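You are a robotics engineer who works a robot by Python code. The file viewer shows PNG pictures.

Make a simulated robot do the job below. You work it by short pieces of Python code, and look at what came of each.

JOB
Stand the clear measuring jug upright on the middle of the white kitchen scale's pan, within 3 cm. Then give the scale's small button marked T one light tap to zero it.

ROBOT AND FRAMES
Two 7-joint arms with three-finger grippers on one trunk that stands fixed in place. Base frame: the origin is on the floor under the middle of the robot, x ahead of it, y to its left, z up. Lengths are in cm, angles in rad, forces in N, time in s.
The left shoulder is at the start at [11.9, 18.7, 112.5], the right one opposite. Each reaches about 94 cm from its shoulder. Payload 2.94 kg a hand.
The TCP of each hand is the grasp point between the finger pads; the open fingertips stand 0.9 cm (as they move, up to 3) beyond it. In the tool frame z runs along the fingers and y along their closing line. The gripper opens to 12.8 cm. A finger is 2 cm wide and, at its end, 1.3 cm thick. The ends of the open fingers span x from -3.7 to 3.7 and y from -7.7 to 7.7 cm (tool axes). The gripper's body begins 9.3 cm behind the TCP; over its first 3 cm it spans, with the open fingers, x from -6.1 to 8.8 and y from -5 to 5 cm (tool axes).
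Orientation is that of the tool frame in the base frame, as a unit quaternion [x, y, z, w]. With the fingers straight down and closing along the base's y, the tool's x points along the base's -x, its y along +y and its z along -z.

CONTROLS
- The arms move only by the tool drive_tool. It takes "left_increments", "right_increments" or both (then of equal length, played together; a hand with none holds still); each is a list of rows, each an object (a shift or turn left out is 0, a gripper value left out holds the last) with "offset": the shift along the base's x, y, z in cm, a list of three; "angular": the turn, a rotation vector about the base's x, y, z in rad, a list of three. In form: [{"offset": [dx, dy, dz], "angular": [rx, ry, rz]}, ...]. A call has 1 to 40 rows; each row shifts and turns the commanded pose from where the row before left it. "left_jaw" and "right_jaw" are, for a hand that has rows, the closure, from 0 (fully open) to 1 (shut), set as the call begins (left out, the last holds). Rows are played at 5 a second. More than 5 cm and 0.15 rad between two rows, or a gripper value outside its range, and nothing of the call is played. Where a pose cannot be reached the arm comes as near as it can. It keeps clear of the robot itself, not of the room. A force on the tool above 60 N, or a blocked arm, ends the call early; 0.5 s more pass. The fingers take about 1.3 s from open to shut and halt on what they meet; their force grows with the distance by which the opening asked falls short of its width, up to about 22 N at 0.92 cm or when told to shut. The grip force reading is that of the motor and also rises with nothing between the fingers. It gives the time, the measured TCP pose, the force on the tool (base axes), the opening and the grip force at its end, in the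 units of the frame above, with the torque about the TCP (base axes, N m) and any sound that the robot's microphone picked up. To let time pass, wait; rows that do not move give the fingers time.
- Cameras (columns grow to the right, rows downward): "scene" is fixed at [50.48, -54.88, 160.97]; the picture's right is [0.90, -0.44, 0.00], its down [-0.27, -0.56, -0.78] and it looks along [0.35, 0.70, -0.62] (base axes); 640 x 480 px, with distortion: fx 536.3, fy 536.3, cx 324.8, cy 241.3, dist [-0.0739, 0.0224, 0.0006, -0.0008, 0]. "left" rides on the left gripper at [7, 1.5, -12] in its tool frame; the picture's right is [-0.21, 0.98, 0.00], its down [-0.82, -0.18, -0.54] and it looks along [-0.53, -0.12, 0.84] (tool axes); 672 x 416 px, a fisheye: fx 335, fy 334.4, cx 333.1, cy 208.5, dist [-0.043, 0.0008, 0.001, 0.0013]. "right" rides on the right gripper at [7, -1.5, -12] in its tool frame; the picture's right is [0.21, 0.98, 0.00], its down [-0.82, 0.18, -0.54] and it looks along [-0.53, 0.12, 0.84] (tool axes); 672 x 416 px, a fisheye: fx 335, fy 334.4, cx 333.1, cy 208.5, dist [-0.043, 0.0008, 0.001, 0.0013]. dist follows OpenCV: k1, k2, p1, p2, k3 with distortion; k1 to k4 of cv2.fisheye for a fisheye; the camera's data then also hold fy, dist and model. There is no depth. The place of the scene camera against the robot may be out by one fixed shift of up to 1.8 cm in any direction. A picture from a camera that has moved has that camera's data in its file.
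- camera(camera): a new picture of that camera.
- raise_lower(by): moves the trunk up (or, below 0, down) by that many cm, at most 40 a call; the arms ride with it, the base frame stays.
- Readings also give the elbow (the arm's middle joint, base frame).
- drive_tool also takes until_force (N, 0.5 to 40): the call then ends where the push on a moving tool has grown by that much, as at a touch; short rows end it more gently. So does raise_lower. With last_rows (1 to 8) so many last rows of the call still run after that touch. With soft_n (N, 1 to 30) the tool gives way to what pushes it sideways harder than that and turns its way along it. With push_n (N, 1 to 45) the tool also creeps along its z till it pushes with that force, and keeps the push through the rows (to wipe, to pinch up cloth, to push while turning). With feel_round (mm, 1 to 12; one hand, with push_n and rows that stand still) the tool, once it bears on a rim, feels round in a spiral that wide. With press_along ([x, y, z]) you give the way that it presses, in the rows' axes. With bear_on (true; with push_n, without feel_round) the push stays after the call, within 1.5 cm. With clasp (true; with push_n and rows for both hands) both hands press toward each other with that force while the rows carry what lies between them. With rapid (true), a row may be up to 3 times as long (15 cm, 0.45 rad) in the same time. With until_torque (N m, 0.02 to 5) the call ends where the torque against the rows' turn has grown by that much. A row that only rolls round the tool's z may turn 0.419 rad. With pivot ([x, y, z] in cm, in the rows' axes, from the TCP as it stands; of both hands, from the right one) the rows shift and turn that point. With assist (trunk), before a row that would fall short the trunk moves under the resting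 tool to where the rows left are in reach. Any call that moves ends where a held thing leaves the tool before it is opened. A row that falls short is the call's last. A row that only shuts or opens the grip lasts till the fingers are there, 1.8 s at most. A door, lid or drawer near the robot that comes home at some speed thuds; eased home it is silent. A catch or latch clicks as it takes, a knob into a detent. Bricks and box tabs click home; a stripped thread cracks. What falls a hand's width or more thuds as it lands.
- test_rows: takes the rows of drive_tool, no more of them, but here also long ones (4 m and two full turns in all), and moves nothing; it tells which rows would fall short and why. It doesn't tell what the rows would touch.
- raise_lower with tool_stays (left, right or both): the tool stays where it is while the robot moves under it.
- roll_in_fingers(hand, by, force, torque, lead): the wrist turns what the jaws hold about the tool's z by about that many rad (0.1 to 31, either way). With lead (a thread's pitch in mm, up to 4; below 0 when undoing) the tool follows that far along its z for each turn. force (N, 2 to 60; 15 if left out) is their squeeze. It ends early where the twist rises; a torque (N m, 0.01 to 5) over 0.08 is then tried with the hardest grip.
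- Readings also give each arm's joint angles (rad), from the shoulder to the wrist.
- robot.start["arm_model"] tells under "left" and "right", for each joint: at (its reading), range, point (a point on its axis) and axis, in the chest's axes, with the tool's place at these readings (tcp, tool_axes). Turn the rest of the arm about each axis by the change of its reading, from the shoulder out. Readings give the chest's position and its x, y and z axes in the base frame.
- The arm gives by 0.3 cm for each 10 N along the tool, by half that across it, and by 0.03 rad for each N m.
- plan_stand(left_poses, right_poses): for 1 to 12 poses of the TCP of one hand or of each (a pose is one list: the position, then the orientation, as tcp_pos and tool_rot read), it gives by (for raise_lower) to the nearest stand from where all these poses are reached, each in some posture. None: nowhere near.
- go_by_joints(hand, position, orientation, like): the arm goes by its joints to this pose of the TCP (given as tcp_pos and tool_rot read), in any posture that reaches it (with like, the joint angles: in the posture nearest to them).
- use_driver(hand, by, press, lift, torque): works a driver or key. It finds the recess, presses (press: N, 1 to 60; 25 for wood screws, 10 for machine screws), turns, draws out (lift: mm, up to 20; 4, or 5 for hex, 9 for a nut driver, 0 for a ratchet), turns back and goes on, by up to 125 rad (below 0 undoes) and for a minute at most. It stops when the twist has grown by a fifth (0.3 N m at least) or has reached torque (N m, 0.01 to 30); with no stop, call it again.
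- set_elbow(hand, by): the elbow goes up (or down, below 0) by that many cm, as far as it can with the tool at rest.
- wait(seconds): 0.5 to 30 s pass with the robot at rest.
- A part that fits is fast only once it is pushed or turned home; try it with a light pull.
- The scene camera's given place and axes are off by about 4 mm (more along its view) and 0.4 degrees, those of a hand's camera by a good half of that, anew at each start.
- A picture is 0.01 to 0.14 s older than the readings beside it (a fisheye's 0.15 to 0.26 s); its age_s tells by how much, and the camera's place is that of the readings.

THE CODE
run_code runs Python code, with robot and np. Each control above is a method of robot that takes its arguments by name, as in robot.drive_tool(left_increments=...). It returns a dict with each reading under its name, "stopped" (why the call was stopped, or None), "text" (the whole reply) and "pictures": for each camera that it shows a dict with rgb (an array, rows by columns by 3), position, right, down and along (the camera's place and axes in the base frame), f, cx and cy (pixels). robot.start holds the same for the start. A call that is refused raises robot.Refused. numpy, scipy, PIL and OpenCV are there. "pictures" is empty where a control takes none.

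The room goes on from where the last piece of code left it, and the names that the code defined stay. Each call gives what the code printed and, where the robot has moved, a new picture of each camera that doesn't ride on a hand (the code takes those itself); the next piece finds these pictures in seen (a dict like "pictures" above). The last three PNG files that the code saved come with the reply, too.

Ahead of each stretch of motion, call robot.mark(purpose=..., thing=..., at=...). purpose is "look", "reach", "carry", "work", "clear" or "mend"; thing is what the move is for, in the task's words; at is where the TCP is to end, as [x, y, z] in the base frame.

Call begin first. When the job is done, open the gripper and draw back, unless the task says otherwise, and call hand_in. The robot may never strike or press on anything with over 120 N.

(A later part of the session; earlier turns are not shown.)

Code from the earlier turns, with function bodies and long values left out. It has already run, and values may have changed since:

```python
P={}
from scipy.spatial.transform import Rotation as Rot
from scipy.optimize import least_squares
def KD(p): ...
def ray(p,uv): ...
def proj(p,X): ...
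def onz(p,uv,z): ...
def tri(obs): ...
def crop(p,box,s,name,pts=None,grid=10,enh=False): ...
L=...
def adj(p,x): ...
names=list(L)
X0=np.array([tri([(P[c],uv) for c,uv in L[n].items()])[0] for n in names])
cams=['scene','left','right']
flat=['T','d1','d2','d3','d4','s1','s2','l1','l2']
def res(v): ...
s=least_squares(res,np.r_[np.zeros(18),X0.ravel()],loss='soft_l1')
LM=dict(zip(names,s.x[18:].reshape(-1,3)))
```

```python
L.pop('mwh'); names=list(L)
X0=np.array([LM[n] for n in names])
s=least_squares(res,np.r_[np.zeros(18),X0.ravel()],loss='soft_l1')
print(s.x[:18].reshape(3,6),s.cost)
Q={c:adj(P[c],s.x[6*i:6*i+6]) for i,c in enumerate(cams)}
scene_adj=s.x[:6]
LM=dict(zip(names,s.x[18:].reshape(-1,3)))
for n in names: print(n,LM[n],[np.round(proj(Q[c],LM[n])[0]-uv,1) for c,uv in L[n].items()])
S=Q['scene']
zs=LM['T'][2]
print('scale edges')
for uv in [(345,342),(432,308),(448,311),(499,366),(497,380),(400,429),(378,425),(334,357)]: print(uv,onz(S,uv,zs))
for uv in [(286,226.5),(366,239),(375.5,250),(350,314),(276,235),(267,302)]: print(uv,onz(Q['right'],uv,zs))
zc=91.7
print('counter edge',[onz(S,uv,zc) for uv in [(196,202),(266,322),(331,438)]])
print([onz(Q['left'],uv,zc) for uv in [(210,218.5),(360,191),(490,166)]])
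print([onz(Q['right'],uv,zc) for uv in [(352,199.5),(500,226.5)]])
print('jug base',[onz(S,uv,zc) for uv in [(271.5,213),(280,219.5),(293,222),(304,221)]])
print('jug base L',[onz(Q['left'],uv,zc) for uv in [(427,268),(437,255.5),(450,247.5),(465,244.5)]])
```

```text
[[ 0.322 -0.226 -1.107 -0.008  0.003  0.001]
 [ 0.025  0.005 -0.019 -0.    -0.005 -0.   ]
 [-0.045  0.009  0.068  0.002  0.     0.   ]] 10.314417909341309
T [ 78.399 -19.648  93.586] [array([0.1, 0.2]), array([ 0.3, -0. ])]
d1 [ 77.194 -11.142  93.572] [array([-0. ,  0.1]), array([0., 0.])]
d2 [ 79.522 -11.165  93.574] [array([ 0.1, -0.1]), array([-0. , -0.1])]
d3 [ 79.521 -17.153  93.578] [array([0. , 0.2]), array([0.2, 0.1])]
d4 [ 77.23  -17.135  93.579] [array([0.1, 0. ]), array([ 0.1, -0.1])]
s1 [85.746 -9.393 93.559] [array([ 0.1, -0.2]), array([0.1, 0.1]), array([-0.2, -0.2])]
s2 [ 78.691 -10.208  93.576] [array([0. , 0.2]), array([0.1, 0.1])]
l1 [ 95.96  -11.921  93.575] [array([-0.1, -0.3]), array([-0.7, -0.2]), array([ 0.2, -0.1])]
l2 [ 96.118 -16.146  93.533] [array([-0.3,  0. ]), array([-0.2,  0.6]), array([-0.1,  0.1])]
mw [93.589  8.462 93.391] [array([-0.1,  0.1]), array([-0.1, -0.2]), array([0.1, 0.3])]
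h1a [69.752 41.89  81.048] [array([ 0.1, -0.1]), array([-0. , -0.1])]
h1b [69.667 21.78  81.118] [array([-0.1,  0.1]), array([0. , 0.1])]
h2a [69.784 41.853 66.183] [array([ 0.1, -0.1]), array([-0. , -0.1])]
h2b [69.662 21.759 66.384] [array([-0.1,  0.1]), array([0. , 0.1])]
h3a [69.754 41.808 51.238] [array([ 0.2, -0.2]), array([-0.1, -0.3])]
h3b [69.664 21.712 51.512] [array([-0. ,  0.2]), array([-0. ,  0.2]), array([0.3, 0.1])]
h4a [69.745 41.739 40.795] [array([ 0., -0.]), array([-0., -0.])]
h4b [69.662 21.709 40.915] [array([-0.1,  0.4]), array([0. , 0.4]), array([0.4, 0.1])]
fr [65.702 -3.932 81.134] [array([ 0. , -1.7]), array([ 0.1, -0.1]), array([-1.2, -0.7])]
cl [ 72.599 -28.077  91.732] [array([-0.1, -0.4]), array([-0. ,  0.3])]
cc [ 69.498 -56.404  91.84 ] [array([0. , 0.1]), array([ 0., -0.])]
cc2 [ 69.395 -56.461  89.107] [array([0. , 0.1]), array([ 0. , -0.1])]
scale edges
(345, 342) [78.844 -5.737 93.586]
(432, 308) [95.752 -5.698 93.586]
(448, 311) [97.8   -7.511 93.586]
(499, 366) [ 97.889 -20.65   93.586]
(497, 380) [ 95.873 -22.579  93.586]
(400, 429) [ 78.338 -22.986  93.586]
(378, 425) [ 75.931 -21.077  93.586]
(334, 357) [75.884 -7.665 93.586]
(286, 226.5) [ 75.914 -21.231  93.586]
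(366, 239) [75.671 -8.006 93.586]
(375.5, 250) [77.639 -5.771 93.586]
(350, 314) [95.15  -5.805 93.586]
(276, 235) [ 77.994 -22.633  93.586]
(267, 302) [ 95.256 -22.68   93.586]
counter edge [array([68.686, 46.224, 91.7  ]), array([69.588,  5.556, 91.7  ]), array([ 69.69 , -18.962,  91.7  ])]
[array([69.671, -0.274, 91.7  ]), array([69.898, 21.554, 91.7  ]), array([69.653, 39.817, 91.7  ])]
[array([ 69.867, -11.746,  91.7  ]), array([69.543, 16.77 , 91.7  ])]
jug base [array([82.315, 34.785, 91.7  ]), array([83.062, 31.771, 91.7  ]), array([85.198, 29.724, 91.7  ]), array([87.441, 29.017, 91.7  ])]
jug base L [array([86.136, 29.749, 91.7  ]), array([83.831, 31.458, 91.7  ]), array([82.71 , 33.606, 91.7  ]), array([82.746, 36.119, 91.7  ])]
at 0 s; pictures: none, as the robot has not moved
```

```python
def a2(px,py,x0=245,y0=120,s=9): return (x0+px/s-.5,y0+py/s-.5)
rim=[a2(*q) for q in [(148,295),(160,330),(200,365),(280,397),(340,408),(420,412),(500,402),(580,380),(640,342),(672,285),(655,235),(615,203),(560,177),(500,158),(165,250)]]
def circ(c,r,z,n=360):
    t=np.linspace(0,2*np.pi,n); return np.stack([c[0]+r*np.cos(t),c[1]+r*np.sin(t),np.full(n,z)],1)
baseS=[a2(*q) for q in [(250,865),(320,905),(420,925),(510,922)]]
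baseL=[a2(*q,295,225,6) for q in [(790,275),(815,218),(870,165),(940,132),(1020,120)]]
sideS=[a2(*q) for q in [(170,430),(205,630),(238,830),(668,430),(652,620)]]
sideL=[a2(*q,295,225,6) for q in [(800,380),(822,510),(842,640)]]
def dline(p,uv,c,rb,rt,h):
    o,d=ray(p,uv); zs_=np.linspace(zc,zc+h,80); X=o+np.outer((zs_-o[2])/d[2],d)
    return np.min(np.hypot(X[:,0]-c[0],X[:,1]-c[1])-(rb+(rt-rb)*(zs_-zc)/h))
def rj(v):
    c=v[:2];rb,rt,h=v[2:]
    r=[np.linalg.norm(onz(S,uv,zc+h)[:2]-c)-rt for uv in rim]
    r+=[.5*(np.linalg.norm(onz(S,uv,zc+.2)[:2]-c)-rb) for uv in baseS]
    r+=[np.linalg.norm(onz(Q['left'],uv,zc+.2)[:2]-c)-rb for uv in baseL]
    r+=[dline(S,uv,c,rb,rt,h) for uv in sideS]+[dline(Q['left'],uv,c,rb,rt,h) for uv in sideL]
    return r
sj=least_squares(rj,[87,34,5,5.5,15]); print(sj.x,np.round(sj.fun,2))
c=sj.x[:2];rb,rt,h=sj.x[2:]
pts=np.r_[circ(c,rb,zc,80),circ(c,rt,zc+h,80)]
crop(P['scene'],(245,120,355,240),9,'a.png',pts=proj(S,pts),enh=True)
crop(P['left'],(295,225,560,400),5,'b.png',pts=proj(Q['left'],pts),enh=True)
print('handle tip',tri([(S,(310,219.5)),(Q['left'],(402.2,291)),(Q['right'],(497.5,305))]))
print('spout',onz(S,a2(275,150),zc+h))
print('mw handle bottom',tri([(S,(327.3,211.5)),(Q['left'],(389,318))]))
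```

```text
[87.159 34.293  4.913  5.888 14.433] [ 0.07  0.07  0.01 -0.05 -0.06 -0.01 -0.03  0.06  0.02 -0.02 -0.07 -0.14
 -0.1   0.14 -0.02  0.14  0.14  0.21  0.34 -0.12 -0.12 -0.09 -0.09  0.
  0.05 -0.03 -0.04  0.12  0.06 -0.03 -0.01  0.03]
handle tip (array([86.97 , 25.174, 94.916]), [0.16, 0.09, 0.21])
spout [ 86.698  41.405 106.133]
mw handle bottom (array([89.674, 22.463, 97.645]), [0.04, 0.04])
at 0 s; pictures: a.png, b.png
```

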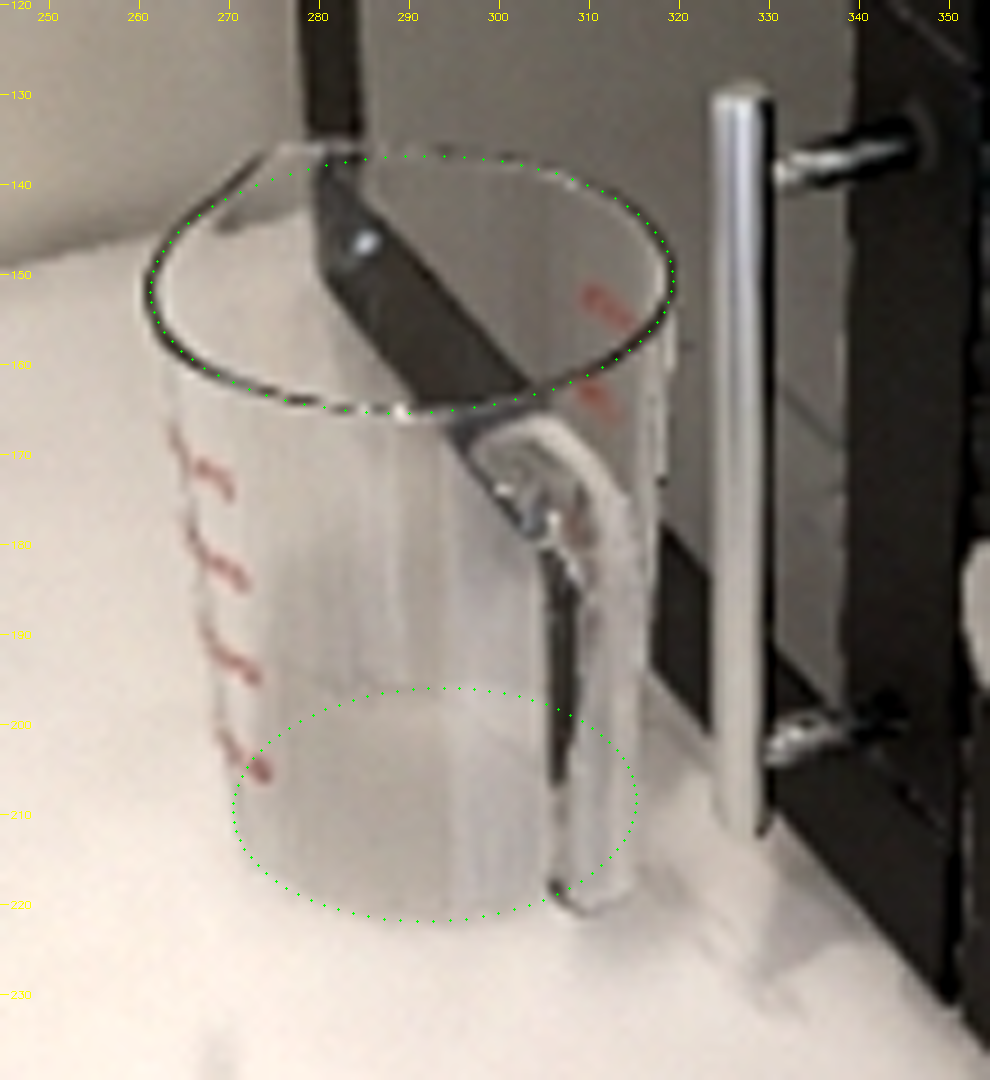

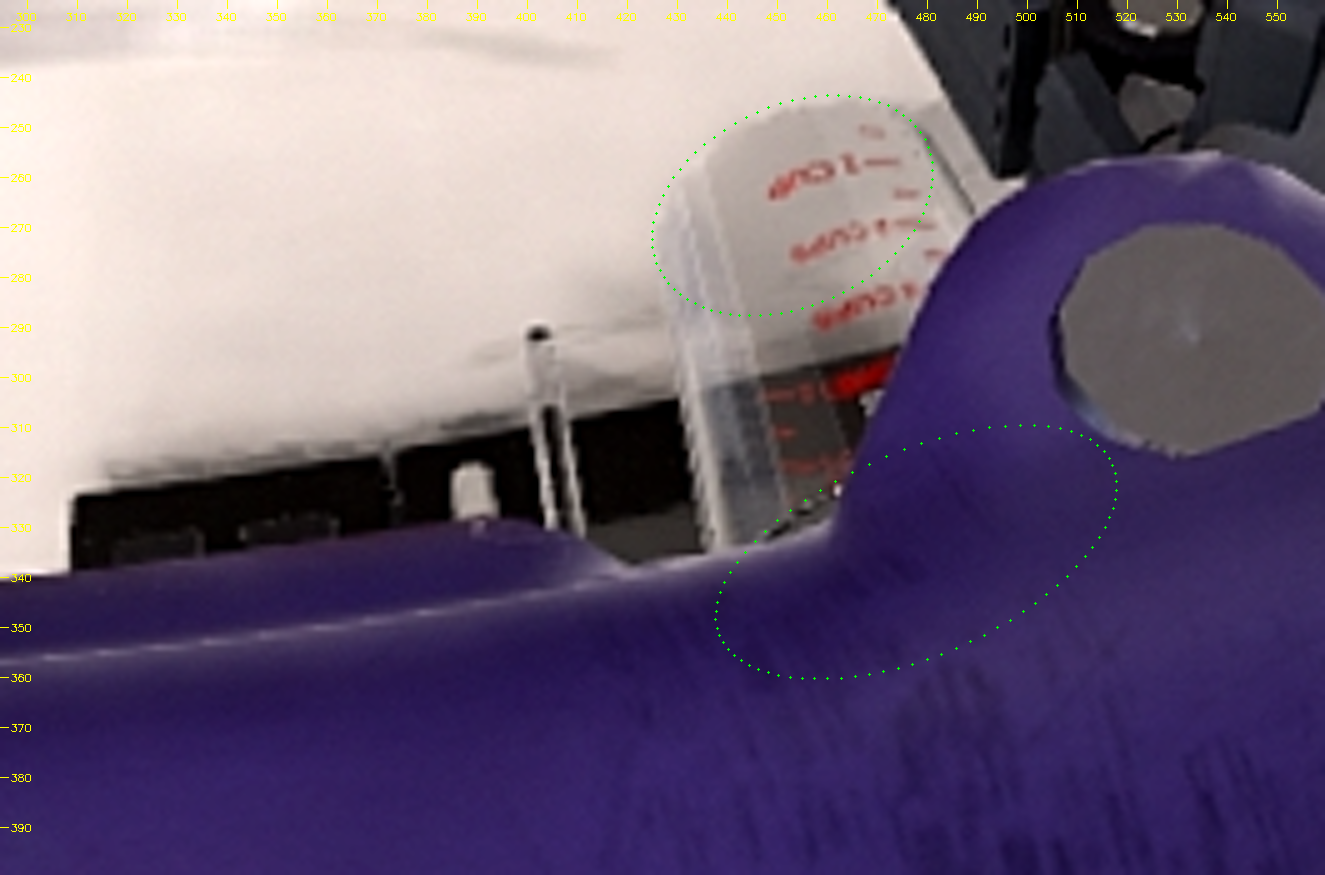

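```python
print('wall',[onz(S,uv,zc) for uv in [(184,164),(245,149),(275,143)]])
def onplane(p,uv,ax,val):
    o,d=ray(p,uv); return o+d*(val-o[ax])/d[ax]
print('mw top',onplane(S,(396,134),0,93.6),onplane(S,(274,43),0,93.6),onplane(S,(280,150),0,93.6),'mw handle top',onplane(S,(327,130),1,22.46),'knob',onplane(S,(357,190),0,91.5))
def Rtool(yaw,pitch,roll=0):
    # pitch: below horizontal, deg
    R0=Rot.from_quat([0,1,0,0])
    return Rot.from_euler('z',yaw,degrees=True)*Rot.from_euler('x',roll,degrees=True)*Rot.from_euler('y',-(90-pitch),degrees=True)*R0
# gripper box overlay on right hand
tp=np.array(robot.start['right_tcp_pos']);Rr=Rot.from_quat(robot.start['right_tool_rot'])
def boxpts(x0,x1,y0,y1,z0,z1,n=15):
    o=[]
    for t in np.linspace(0,1,n):
        for a in (0,1):
            for b in (0,1):
                o+= [[x0+(x1-x0)*t,(y0,y1)[a],(z0,z1)[b]],[(x0,x1)[a],y0+(y1-y0)*t,(z0,z1)[b]],[(x0,x1)[a],(y0,y1)[b],z0+(z1-z0)*t]]
    return np.array(o)
G=np.r_[boxpts(-6.1,8.8,-5,5,-12.3,-9.3,30),boxpts(-1,1,-7.7,-6.4,-2,.9,8),boxpts(1.7,3.7,6.4,7.7,-2,.9,8),boxpts(-3.7,-1.7,6.4,7.7,-2,.9,8)]
crop(P['scene'],(0,60,260,420),3,'a.png',pts=proj(S,tp+Rr.apply(G)),grid=20)
crop(P['right'],(0,0,672,416),2,'b.png',pts=proj(P['right'],tp+Rr.apply(G[360:])),grid=40)
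def rows_to(p0,R0,p1,R1,n):
    dv=(R1*R0.inv()).as_rotvec()/n; dp=(np.array(p1)-p0)/n
    return [dict(offset=dp.tolist(),angular=dv.tolist()) for _ in range(n)]
pl=np.array(robot.start['left_tcp_pos']);Rl=Rot.from_quat(robot.start['left_tool_rot'])
for yaw,pitch in [(-20,25),(-10,25),(-20,35)]:
    Rg=Rtool(yaw,pitch); g=np.array([87.2,34.3,100.]); a=np.array([np.cos(np.radians(yaw)),np.sin(np.radians(yaw)),0])
    pre=g-11*a+[0,0,2]
    rows=rows_to(pl,Rl,pre,Rg,10)+rows_to(pre,Rg,g,Rg,3)+rows_to(g,Rg,[80,32,105],Rg,2)+rows_to(np.array([80,32,105]),Rg,[81,0,106],Rg,7)+rows_to(np.array([81,0,106]),Rg,[87.3,-14.2,102],Rg,4)
    print(yaw,pitch,robot.test_rows(left_increments=rows))
```

```text
wall [array([70.511, 63.88 , 91.7  ]), array([86.699, 64.248, 91.7  ]), array([94.885, 63.777, 91.7  ])]
mw top [ 93.6     6.769 121.235] [ 93.6    57.055 120.312] [93.6   57.016 93.3  ] mw handle top [ 89.556  22.46  115.607] knob [ 91.5    14.283 107.096]
-20 25 {'stopped': None, 'text': 'left hand would fall short: row 10, 13 (row 10: joint 7 at its end (1 is at the shoulder); short by 2.3 cm and 0.087 rad; another posture of the arm reaches the last pose; with assist the robot looks for a place from which the rows are in reach)', 'left hand would fall short': 'row 10, 13 (row 10: joint 7 at its end (1 is at the shoulder); short by 2.3 cm and 0.087 rad; another posture of the arm reaches the last pose; with assist the robot looks for a place from which the rows are in reach)', 'pictures': {}}
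-10 25 {'stopped': None, 'text': 'every row is in reach', 'every row is in reach': '', 'pictures': {}}
-20 35 {'stopped': None, 'text': 'left hand would fall short: row 10, 12, 13 (row 10: joint 7 at its end (1 is at the shoulder); short by 3.1 cm and 0.105 rad; another posture of the arm reaches the last pose; with assist the robot looks for a place from which the rows are in reach)', 'left hand would fall short': 'row 10, 12, 13 (row 10: joint 7 at its end (1 is at the shoulder); short by 3.1 cm and 0.105 rad; another posture of the arm reaches the last pose; with assist the robot looks for a place from which the rows are in reach)', 'pictures': {}}
at 0 s; pictures: scene, a.png, b.png
```

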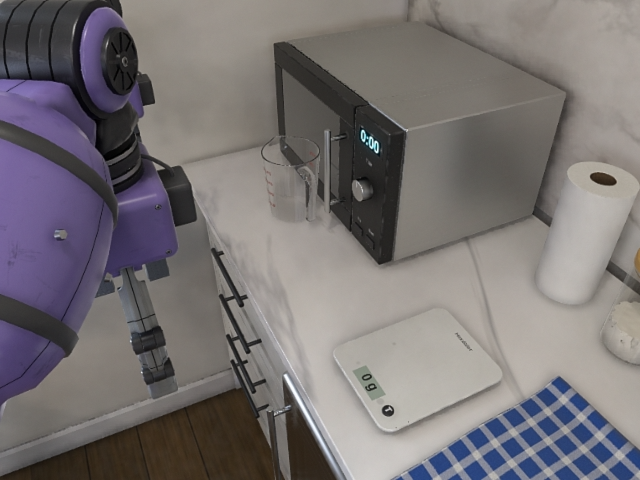

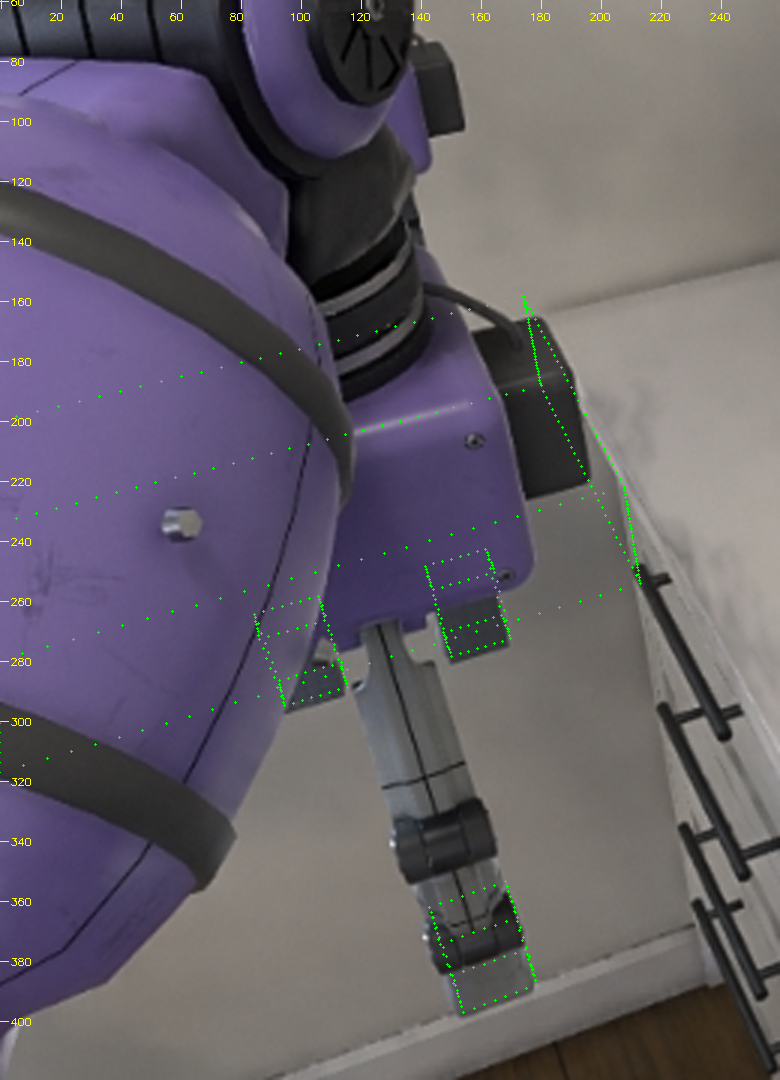

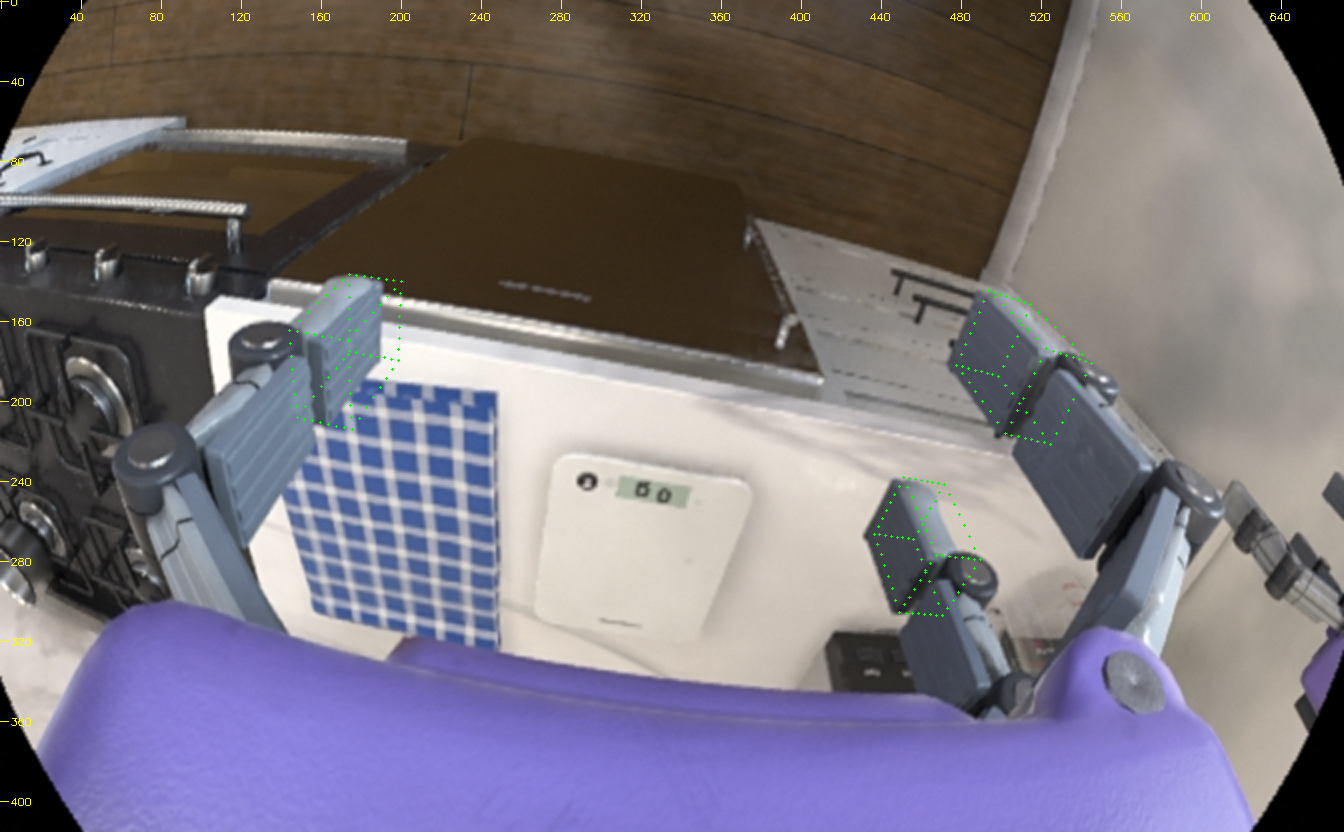

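```python
from scipy.interpolate import BSpline
def pose(r,h): return np.array(r[h+'_tcp_pos']),Rot.from_quat(r[h+'_tool_rot'])
def ease(n,a=.3,b=.3):
    t=(np.arange(n)+.5)/n
    v=np.minimum(1,np.minimum(t/a if a else 9,(1-t)/b if b else 9)); v=np.sin(v*np.pi/2)*np.ones(n)
    return np.r_[0,np.cumsum(v)/v.sum()]
def path(ctrl,R0,R1,n,a=.3,b=.3):
    C=np.array(ctrl,float);k=min(3,len(C)-1)
    kn=np.r_[np.zeros(k),np.linspace(0,1,len(C)-k+1),np.ones(k)]
    X=BSpline(kn,C,k)(np.linspace(0,1,600)); d=np.r_[0,np.cumsum(np.linalg.norm(np.diff(X,axis=0),axis=1))]
    u=ease(n,a,b); Pp=np.stack([np.interp(u*d[-1],d,X[:,i]) for i in range(3)],1)
    rv=(R1*R0.inv()).as_rotvec()
    rows=[dict(offset=(Pp[i+1]-Pp[i]).tolist(),angular=(rv*(u[i+1]-u[i])).tolist()) for i in range(n)]
    return rows,Pp
def show(r):
    for k,v in r.items():
        if k not in('pictures','text','chest axes'): print(k,v)
g=np.array([87.2,34.3,100.]); Rg=Rtool(-10,25,-3); av=np.array([np.cos(np.radians(-10)),np.sin(np.radians(-10)),0])
pre=g-12*av+[0,0,1.5]
rows,Pp=path([pl,pre-8*av+[0,-2,5],pre],Rl,Rg,12)
t=robot.test_rows(left_increments=rows+rows_to(pre,Rg,g,Rg,4)); print(t['text'])
if 'every row' in t['text']:
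    robot.mark(purpose='reach',thing='clear measuring jug',at=g.tolist())
    r=robot.drive_tool(left_increments=rows,left_jaw=0); show(r)
    p1=robot.camera(camera='left')['pictures']['left']
    crop(p1,(0,0,672,416),2,'a.png',pts=proj(p1,pts),grid=40)
```

```text
every row is in reach
stopped None
clock 2.9
left_tcp_pos [75.35, 36.69, 101.74]
left_tool_rot [0.06, 0.841, -0.071, 0.532]
left_force [-0.1, -0.6, 0.3]
left_ft_torque [-0.01, -0.01, 0.0]
left_width 12.82
left_grip_force 0.0
left_joint angles [1.794, 1.796, -1.34, 1.831, -2.203, 0.328, -2.19]
left_elbow [23.12, 52.82, 118.88]
right_tcp_pos [50.77, -18.93, 124.72]
right_tool_rot [0.001, 1.0, 0.001, 0.0]
right_force [-0.1, -0.2, 0.3]
right_ft_torque [0.02, 0.02, 0.0]
right_width 12.82
right_grip_force 0.0
right_joint angles [2.819, 1.37, -1.487, 1.621, -0.965, 2.009, -2.173]
right_elbow [31.98, -41.87, 132.56]
left joints allow a turn about the tool's z of [0.873, -6.283]
trunk travel left (down, up) [-31.7, 23.0]
chest position [7.12, -0.04, 111.41]
at 3 s; pictures: scene, a.png
```

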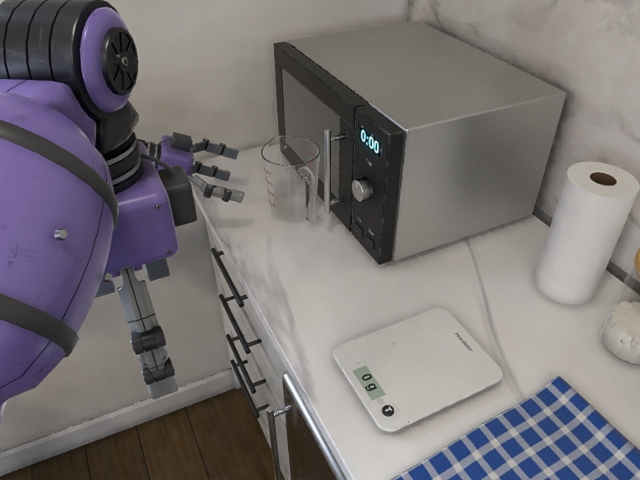

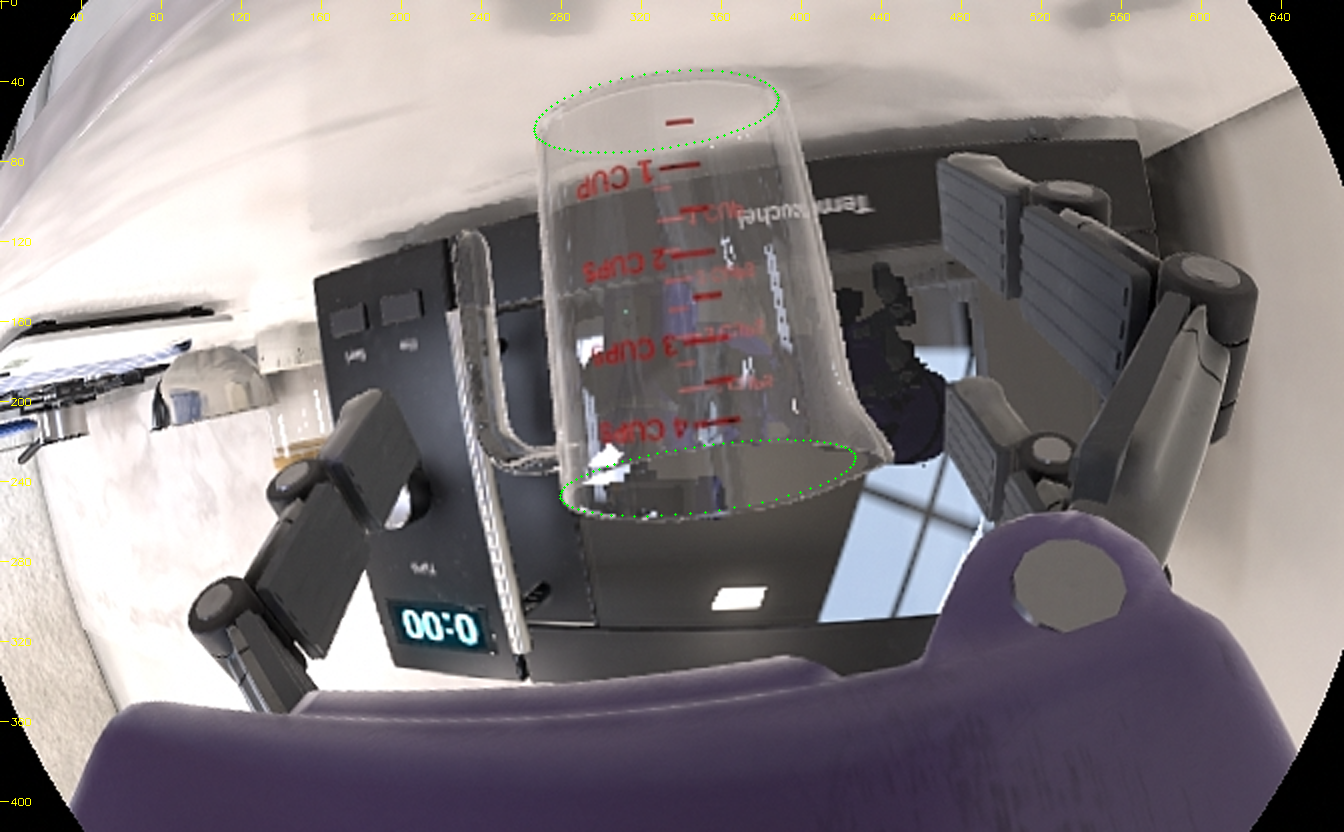

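```python
p1=robot.camera(camera='left')['pictures']['left']
for n,uv in dict(hin1=(244,125),hin2=(248,165),hin3=(252,205),hout=(230,165),htopin=(270,223),wl1=(269,100),wl2=(274,170),wl3=(279,220),wr1=(396,60),wr2=(410,120),wr3=(421,170),wr4=(428,198),sp=(446,229)).items():
    print(n,onplane(p1,uv,0,86.8))
F=np.r_[boxpts(-1,1,-7.9,-6.6,-2,.9,8),boxpts(1.7,3.7,6.2,7.5,-2,.9,8),boxpts(-3.7,-1.7,6.2,7.5,-2,.9,8)]
W=g+Rg.apply(F)
for k in range(3): print(W[96*k:96*k+96].min(0),W[96*k:96*k+96].max(0))
crop(p1,(200,20,480,280),4,'a.png',pts=proj(p1,np.r_[W,pts]),grid=20)
```

```text
hin1 [86.8   26.235 95.83 ]
hin2 [86.8   26.111 99.314]
hin3 [ 86.8    25.9   102.764]
hout [86.8   24.274 99.018]
htopin [ 86.8    27.359 104.468]
wl1 [86.8   28.89  94.217]
wl2 [ 86.8    28.5   100.104]
wl3 [ 86.8    28.249 104.284]
wr1 [86.8   39.598 93.007]
wr2 [86.8   39.868 97.809]
wr3 [ 86.8   40.17 101.6 ]
wr4 [ 86.8    40.457 103.73 ]
sp [ 86.8    41.621 106.22 ]
[83.628 26.343 99.061] [ 87.28   28.194 102.163]
[84.927 40.282 95.879] [88.579 42.133 98.981]
[ 87.219  40.137 100.766] [ 90.871  41.989 103.868]
at 3 s; pictures: a.png
```

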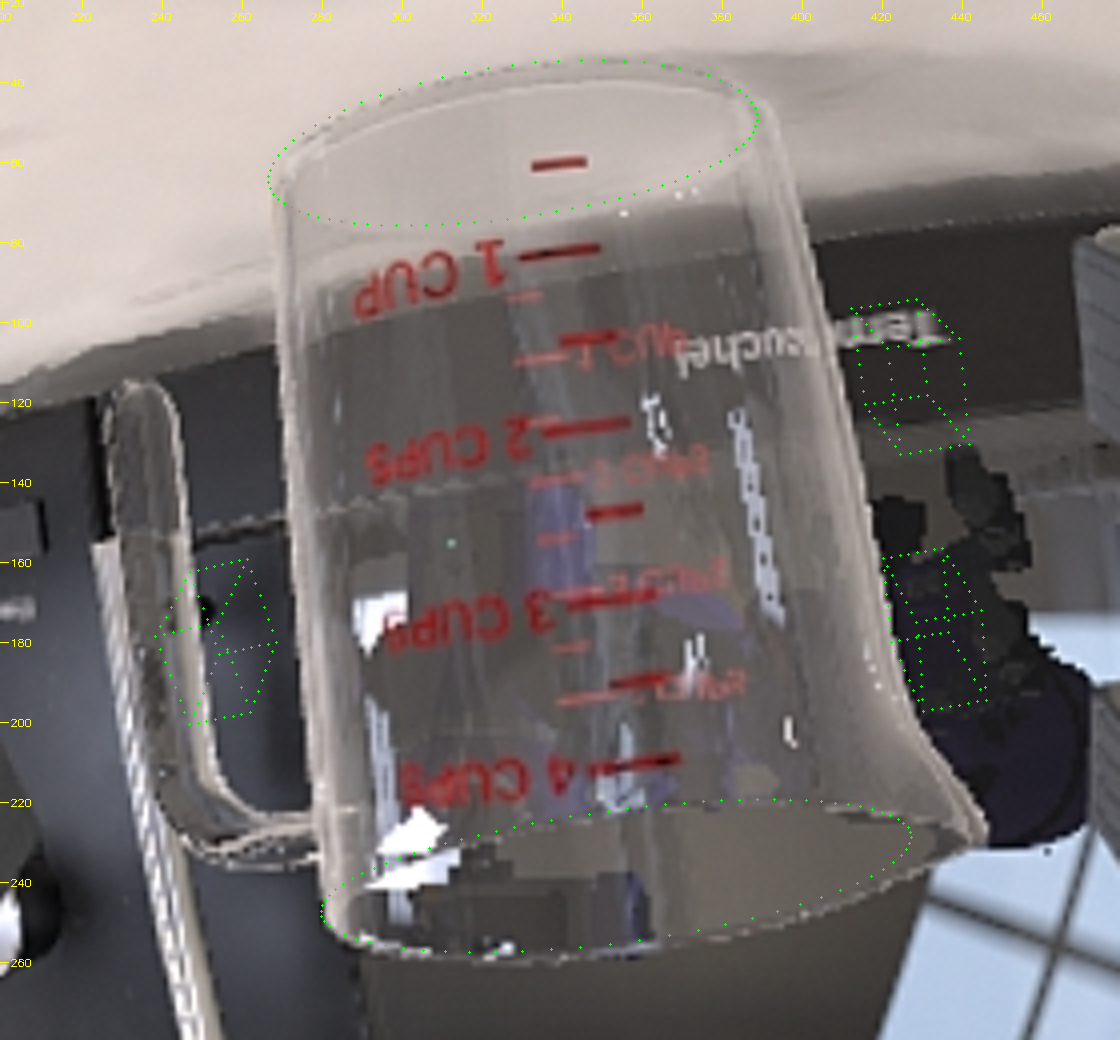

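```python
pl,Rl=pose(r,'left')
b4=lambda x,y:a2(x,y,200,20,4)
side1=[b4(*q) for q in [(274,240),(281,420),(293,600),(311,780),(797,200),(822,350),(850,480)]]
base1=[b4(*q) for q in [(330,130),(450,85),(600,63),(700,68)]]
rim1=[b4(*q) for q in [(323,900),(360,940),(450,958),(560,962),(700,945)]]
def rj2(v):
    c=v[:2];rb,rt,h=v[2:]
    rr=list(np.array(rj(v))*.5)
    rr+=[dline(p1,uv,c,rb,rt,h) for uv in side1]
    A=proj(p1,circ(c,rt,zc+h,1000)); rr+=[np.min(np.linalg.norm(A-uv,axis=1))*.07 for uv in rim1]
    return rr
sj2=least_squares(rj2,sj.x); print(sj2.x,np.round(sj2.fun,2))
# finger pad tip corners seen in the left camera, in tool frame
def ontool(p,uv,tp,R,ax,val):
    o,d=ray(p,uv); o=R.inv().apply(o-tp); d=R.inv().apply(d); return o+d*(val-o[ax])/d[ax]
for uv in [(194.5,194),(210,226.5),(468.5,79),(471.5,124),(472.5,191),(472.5,226)]: print(uv,ontool(p1,uv,pl,Rl,2,.9))
print('jug in tool',Rl.inv().apply(np.r_[sj2.x[:2],99.4]-pl))
F=np.r_[boxpts(-1,1,-7.7,-6.4,-2,.9,8),boxpts(1.7,3.7,6.4,7.7,-2,.9,8),boxpts(-3.7,-1.7,6.4,7.7,-2,.9,8)]
crop(p1,(80,40,640,340),2,'a.png',pts=proj(p1,pl+Rl.apply(F)),grid=20)
sc=adj(seen['scene'],scene_adj)
crop(sc,(150,115,330,235),6,'b.png',pts=proj(sc,pl+Rl.apply(F)),grid=20)
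```

```text
[87.148 34.409  4.994  5.972 14.416] [-0.03 -0.02 -0.04 -0.05 -0.04 -0.01 -0.02  0.03  0.01 -0.02 -0.06 -0.11
 -0.1   0.01 -0.09  0.05  0.06  0.11  0.18 -0.05 -0.05 -0.06 -0.08 -0.06
 -0.04 -0.08 -0.08  0.05  0.02  0.    0.01  0.03 -0.04 -0.    0.1  -0.04
  0.12 -0.07  0.09  0.04  0.01  0.1   0.21  0.23]
(194.5, 194) [ 1.092 -6.736  0.9  ]
(210, 226.5) [-0.87  -6.727  0.9  ]
(468.5, 79) [3.845 6.372 0.9  ]
(471.5, 124) [1.819 6.351 0.9  ]
(472.5, 191) [-1.59   6.318  0.9  ]
(472.5, 226) [-3.714  6.361  0.9  ]
jug in tool [-2.97  -0.027 11.877]
at 3 s; pictures: a.png, b.png
```

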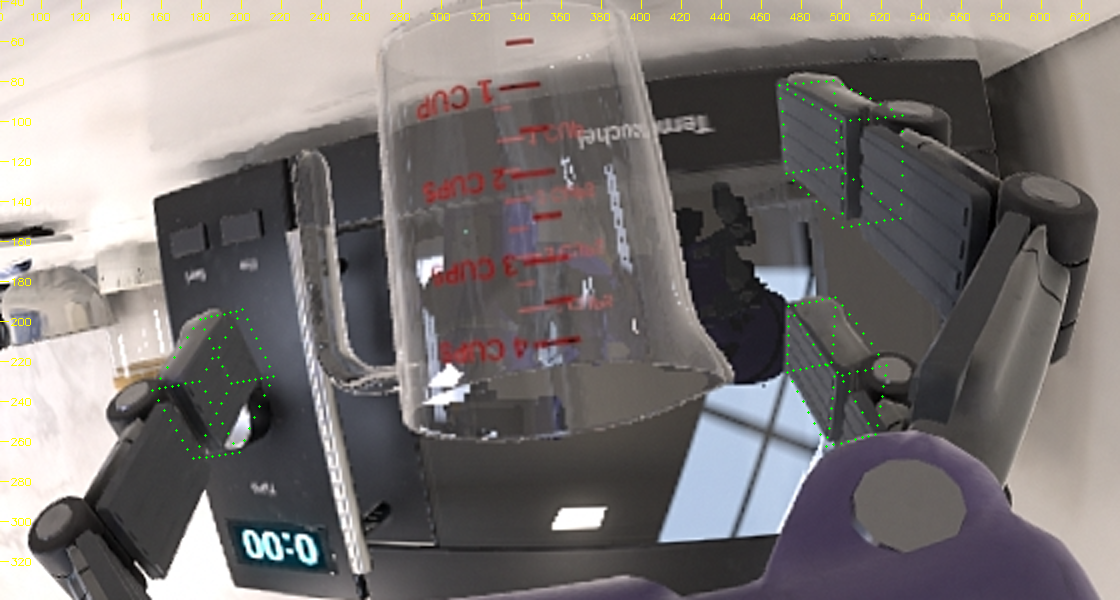

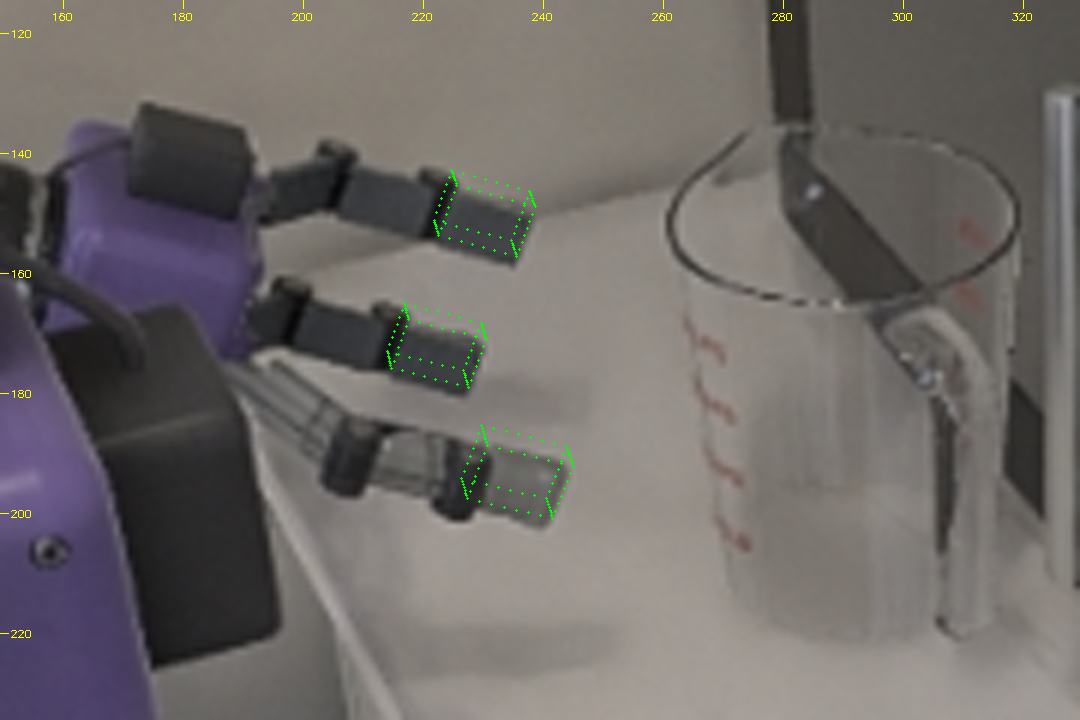

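```python
g=np.array([86.9,34.56,99.4])
rows,Pp=path([pl,g-7*av,g],Rl,Rg,8,a=.25,b=.5)
robot.mark(purpose='reach',thing='clear measuring jug',at=g.tolist())
r=robot.drive_tool(left_increments=rows); show(r)
p2=robot.camera(camera='left')['pictures']['left']
c=sj2.x[:2];rb,rt,h=sj2.x[2:]
pts=np.r_[circ(c,rb,zc,80),circ(c,rt,zc+h,80)]
crop(p2,(0,0,672,416),2,'a.png',pts=proj(p2,pts),grid=40)
sc=adj(robot.camera(camera='scene')['pictures']['scene'],scene_adj)
crop(sc,(180,115,360,245),6,'b.png',pts=proj(sc,pts),grid=20)
```

```text
stopped None
clock 4.8
left_tcp_pos [86.93, 34.39, 99.16]
left_tool_rot [0.061, 0.841, -0.067, 0.534]
left_force [-0.5, 0.0, 0.7]
left_ft_torque [-0.02, -0.02, 0.01]
left_width 12.82
left_grip_force 0.1
left_joint angles [1.932, 1.463, -1.477, 1.41, -2.005, 0.284, -2.426]
left_elbow [34.27, 47.42, 115.63]
right_tcp_pos [50.77, -18.92, 124.72]
right_tool_rot [0.001, 1.0, 0.001, 0.0]
right_force [0.4, -0.4, 0.3]
right_ft_torque [-0.01, 0.02, -0.02]
right_width 12.82
right_grip_force 0.1
right_joint angles [2.819, 1.37, -1.487, 1.62, -0.965, 2.011, -2.173]
right_elbow [31.98, -41.87, 132.56]
left joints allow a turn about the tool's z of [0.524, -6.283]
trunk travel left (down, up) [-31.7, 23.0]
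chest position [7.13, -0.03, 111.38]
at 5 s; pictures: scene, a.png, b.png
```

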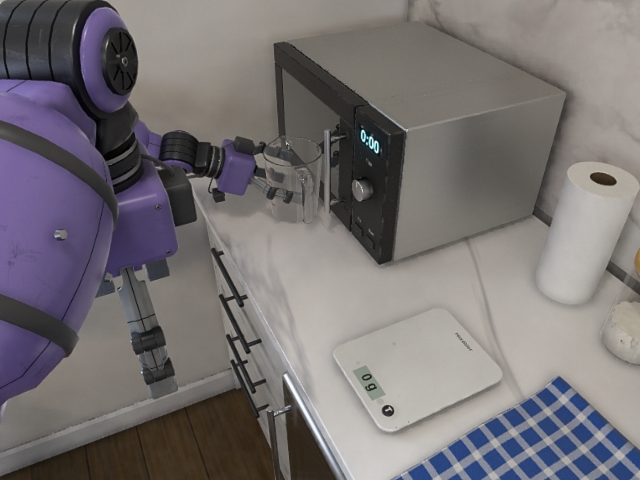

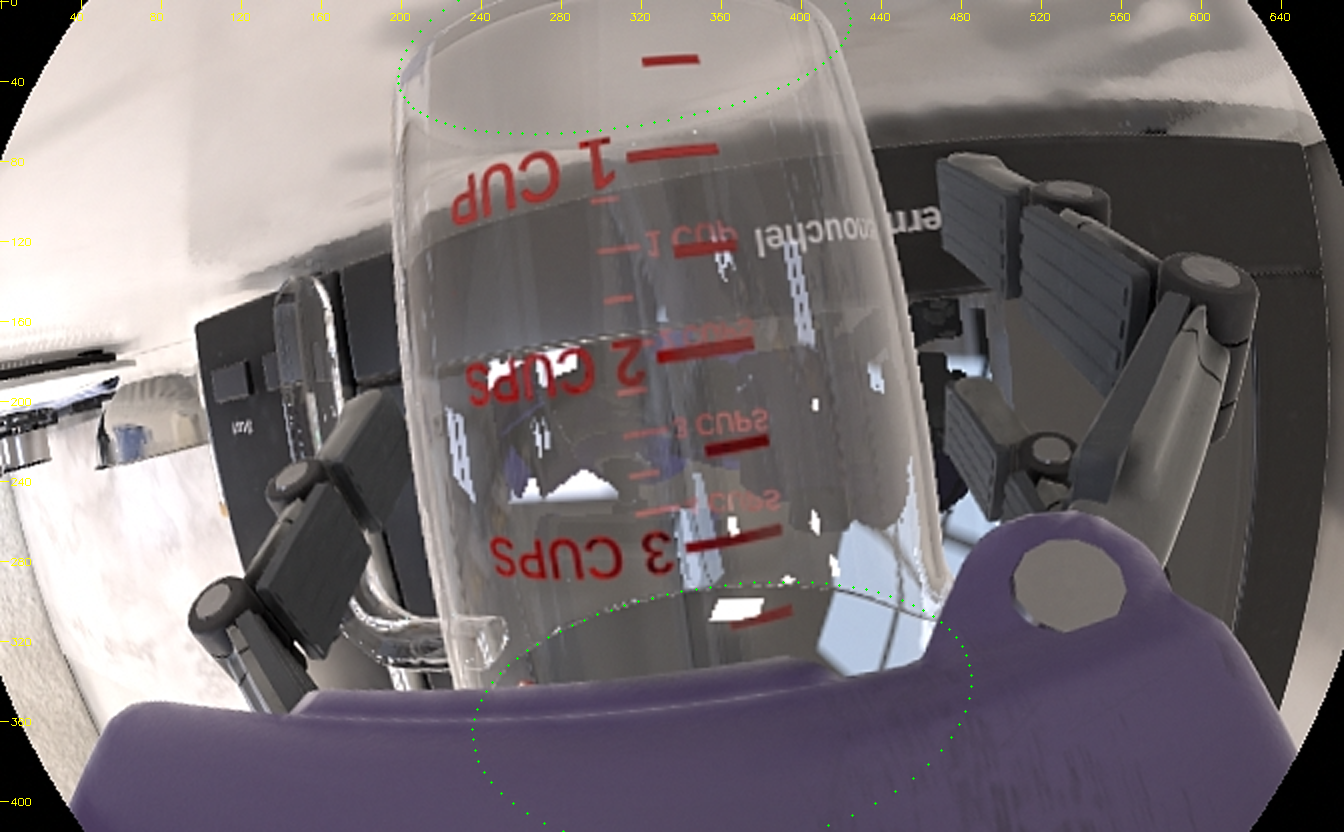

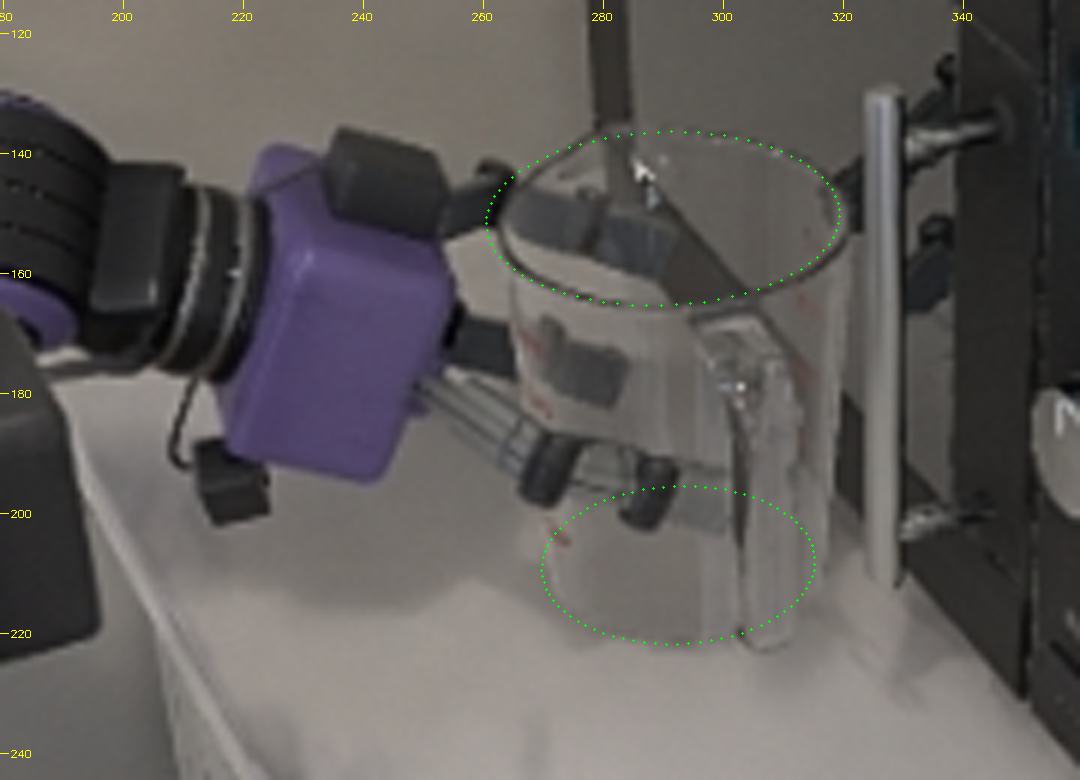

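```python
robot.mark(purpose='reach',thing='clear measuring jug',at=g.tolist())
r=robot.drive_tool(left_increments=[{}]*4,left_jaw=0.35)
def brief(r,h):
    print(r['stopped'],r['clock'],{k:v for k,v in r.items() if k.startswith(h) or 'sound' in k or 'heard' in k})
brief(r,'left'); print(r['text'][-300:])
p3=robot.camera(camera='left')['pictures']['left']
crop(p3,(0,0,672,416),2,'a.png',pts=proj(p3,pts),grid=40)
sc=adj(robot.camera(camera='scene')['pictures']['scene'],scene_adj)
crop(sc,(180,115,360,245),6,'b.png',pts=proj(sc,pts),grid=20)
```

```text
None 6.4 {'left_tcp_pos': [86.95, 34.42, 99.17], 'left_tool_rot': [0.061, 0.84, -0.067, 0.534], 'left_force': [-0.7, 0.3, -0.4], 'left_mean force': [-0.32, -0.06, -0.06], 'left_ft_torque': [0.01, -0.05, -0.01], 'left_width': 11.99, 'left_grip_force': 22.2, 'left_joint angles': [1.932, 1.463, -1.478, 1.408, -2.002, 0.281, -2.431], 'left_elbow': [34.27, 47.42, 115.63], "left joints allow a turn about the tool's z of": [0.524, -6.283]}
1.487, 1.62, -0.963, 2.011, -2.173]
right_elbow: [31.98, -41.87, 132.56]
left joints allow a turn about the tool's z of: [0.524, -6.283]
trunk travel left (down, up): [-31.7, 23.0]
chest position: [7.12, -0.04, 111.38]
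chest axes: [[0.832, 0.0, -0.5548], [0.0, 1.0, 0.0001], [0.5548, -0.0001, 0.832]]
at 6 s; pictures: scene, a.png, b.png
```

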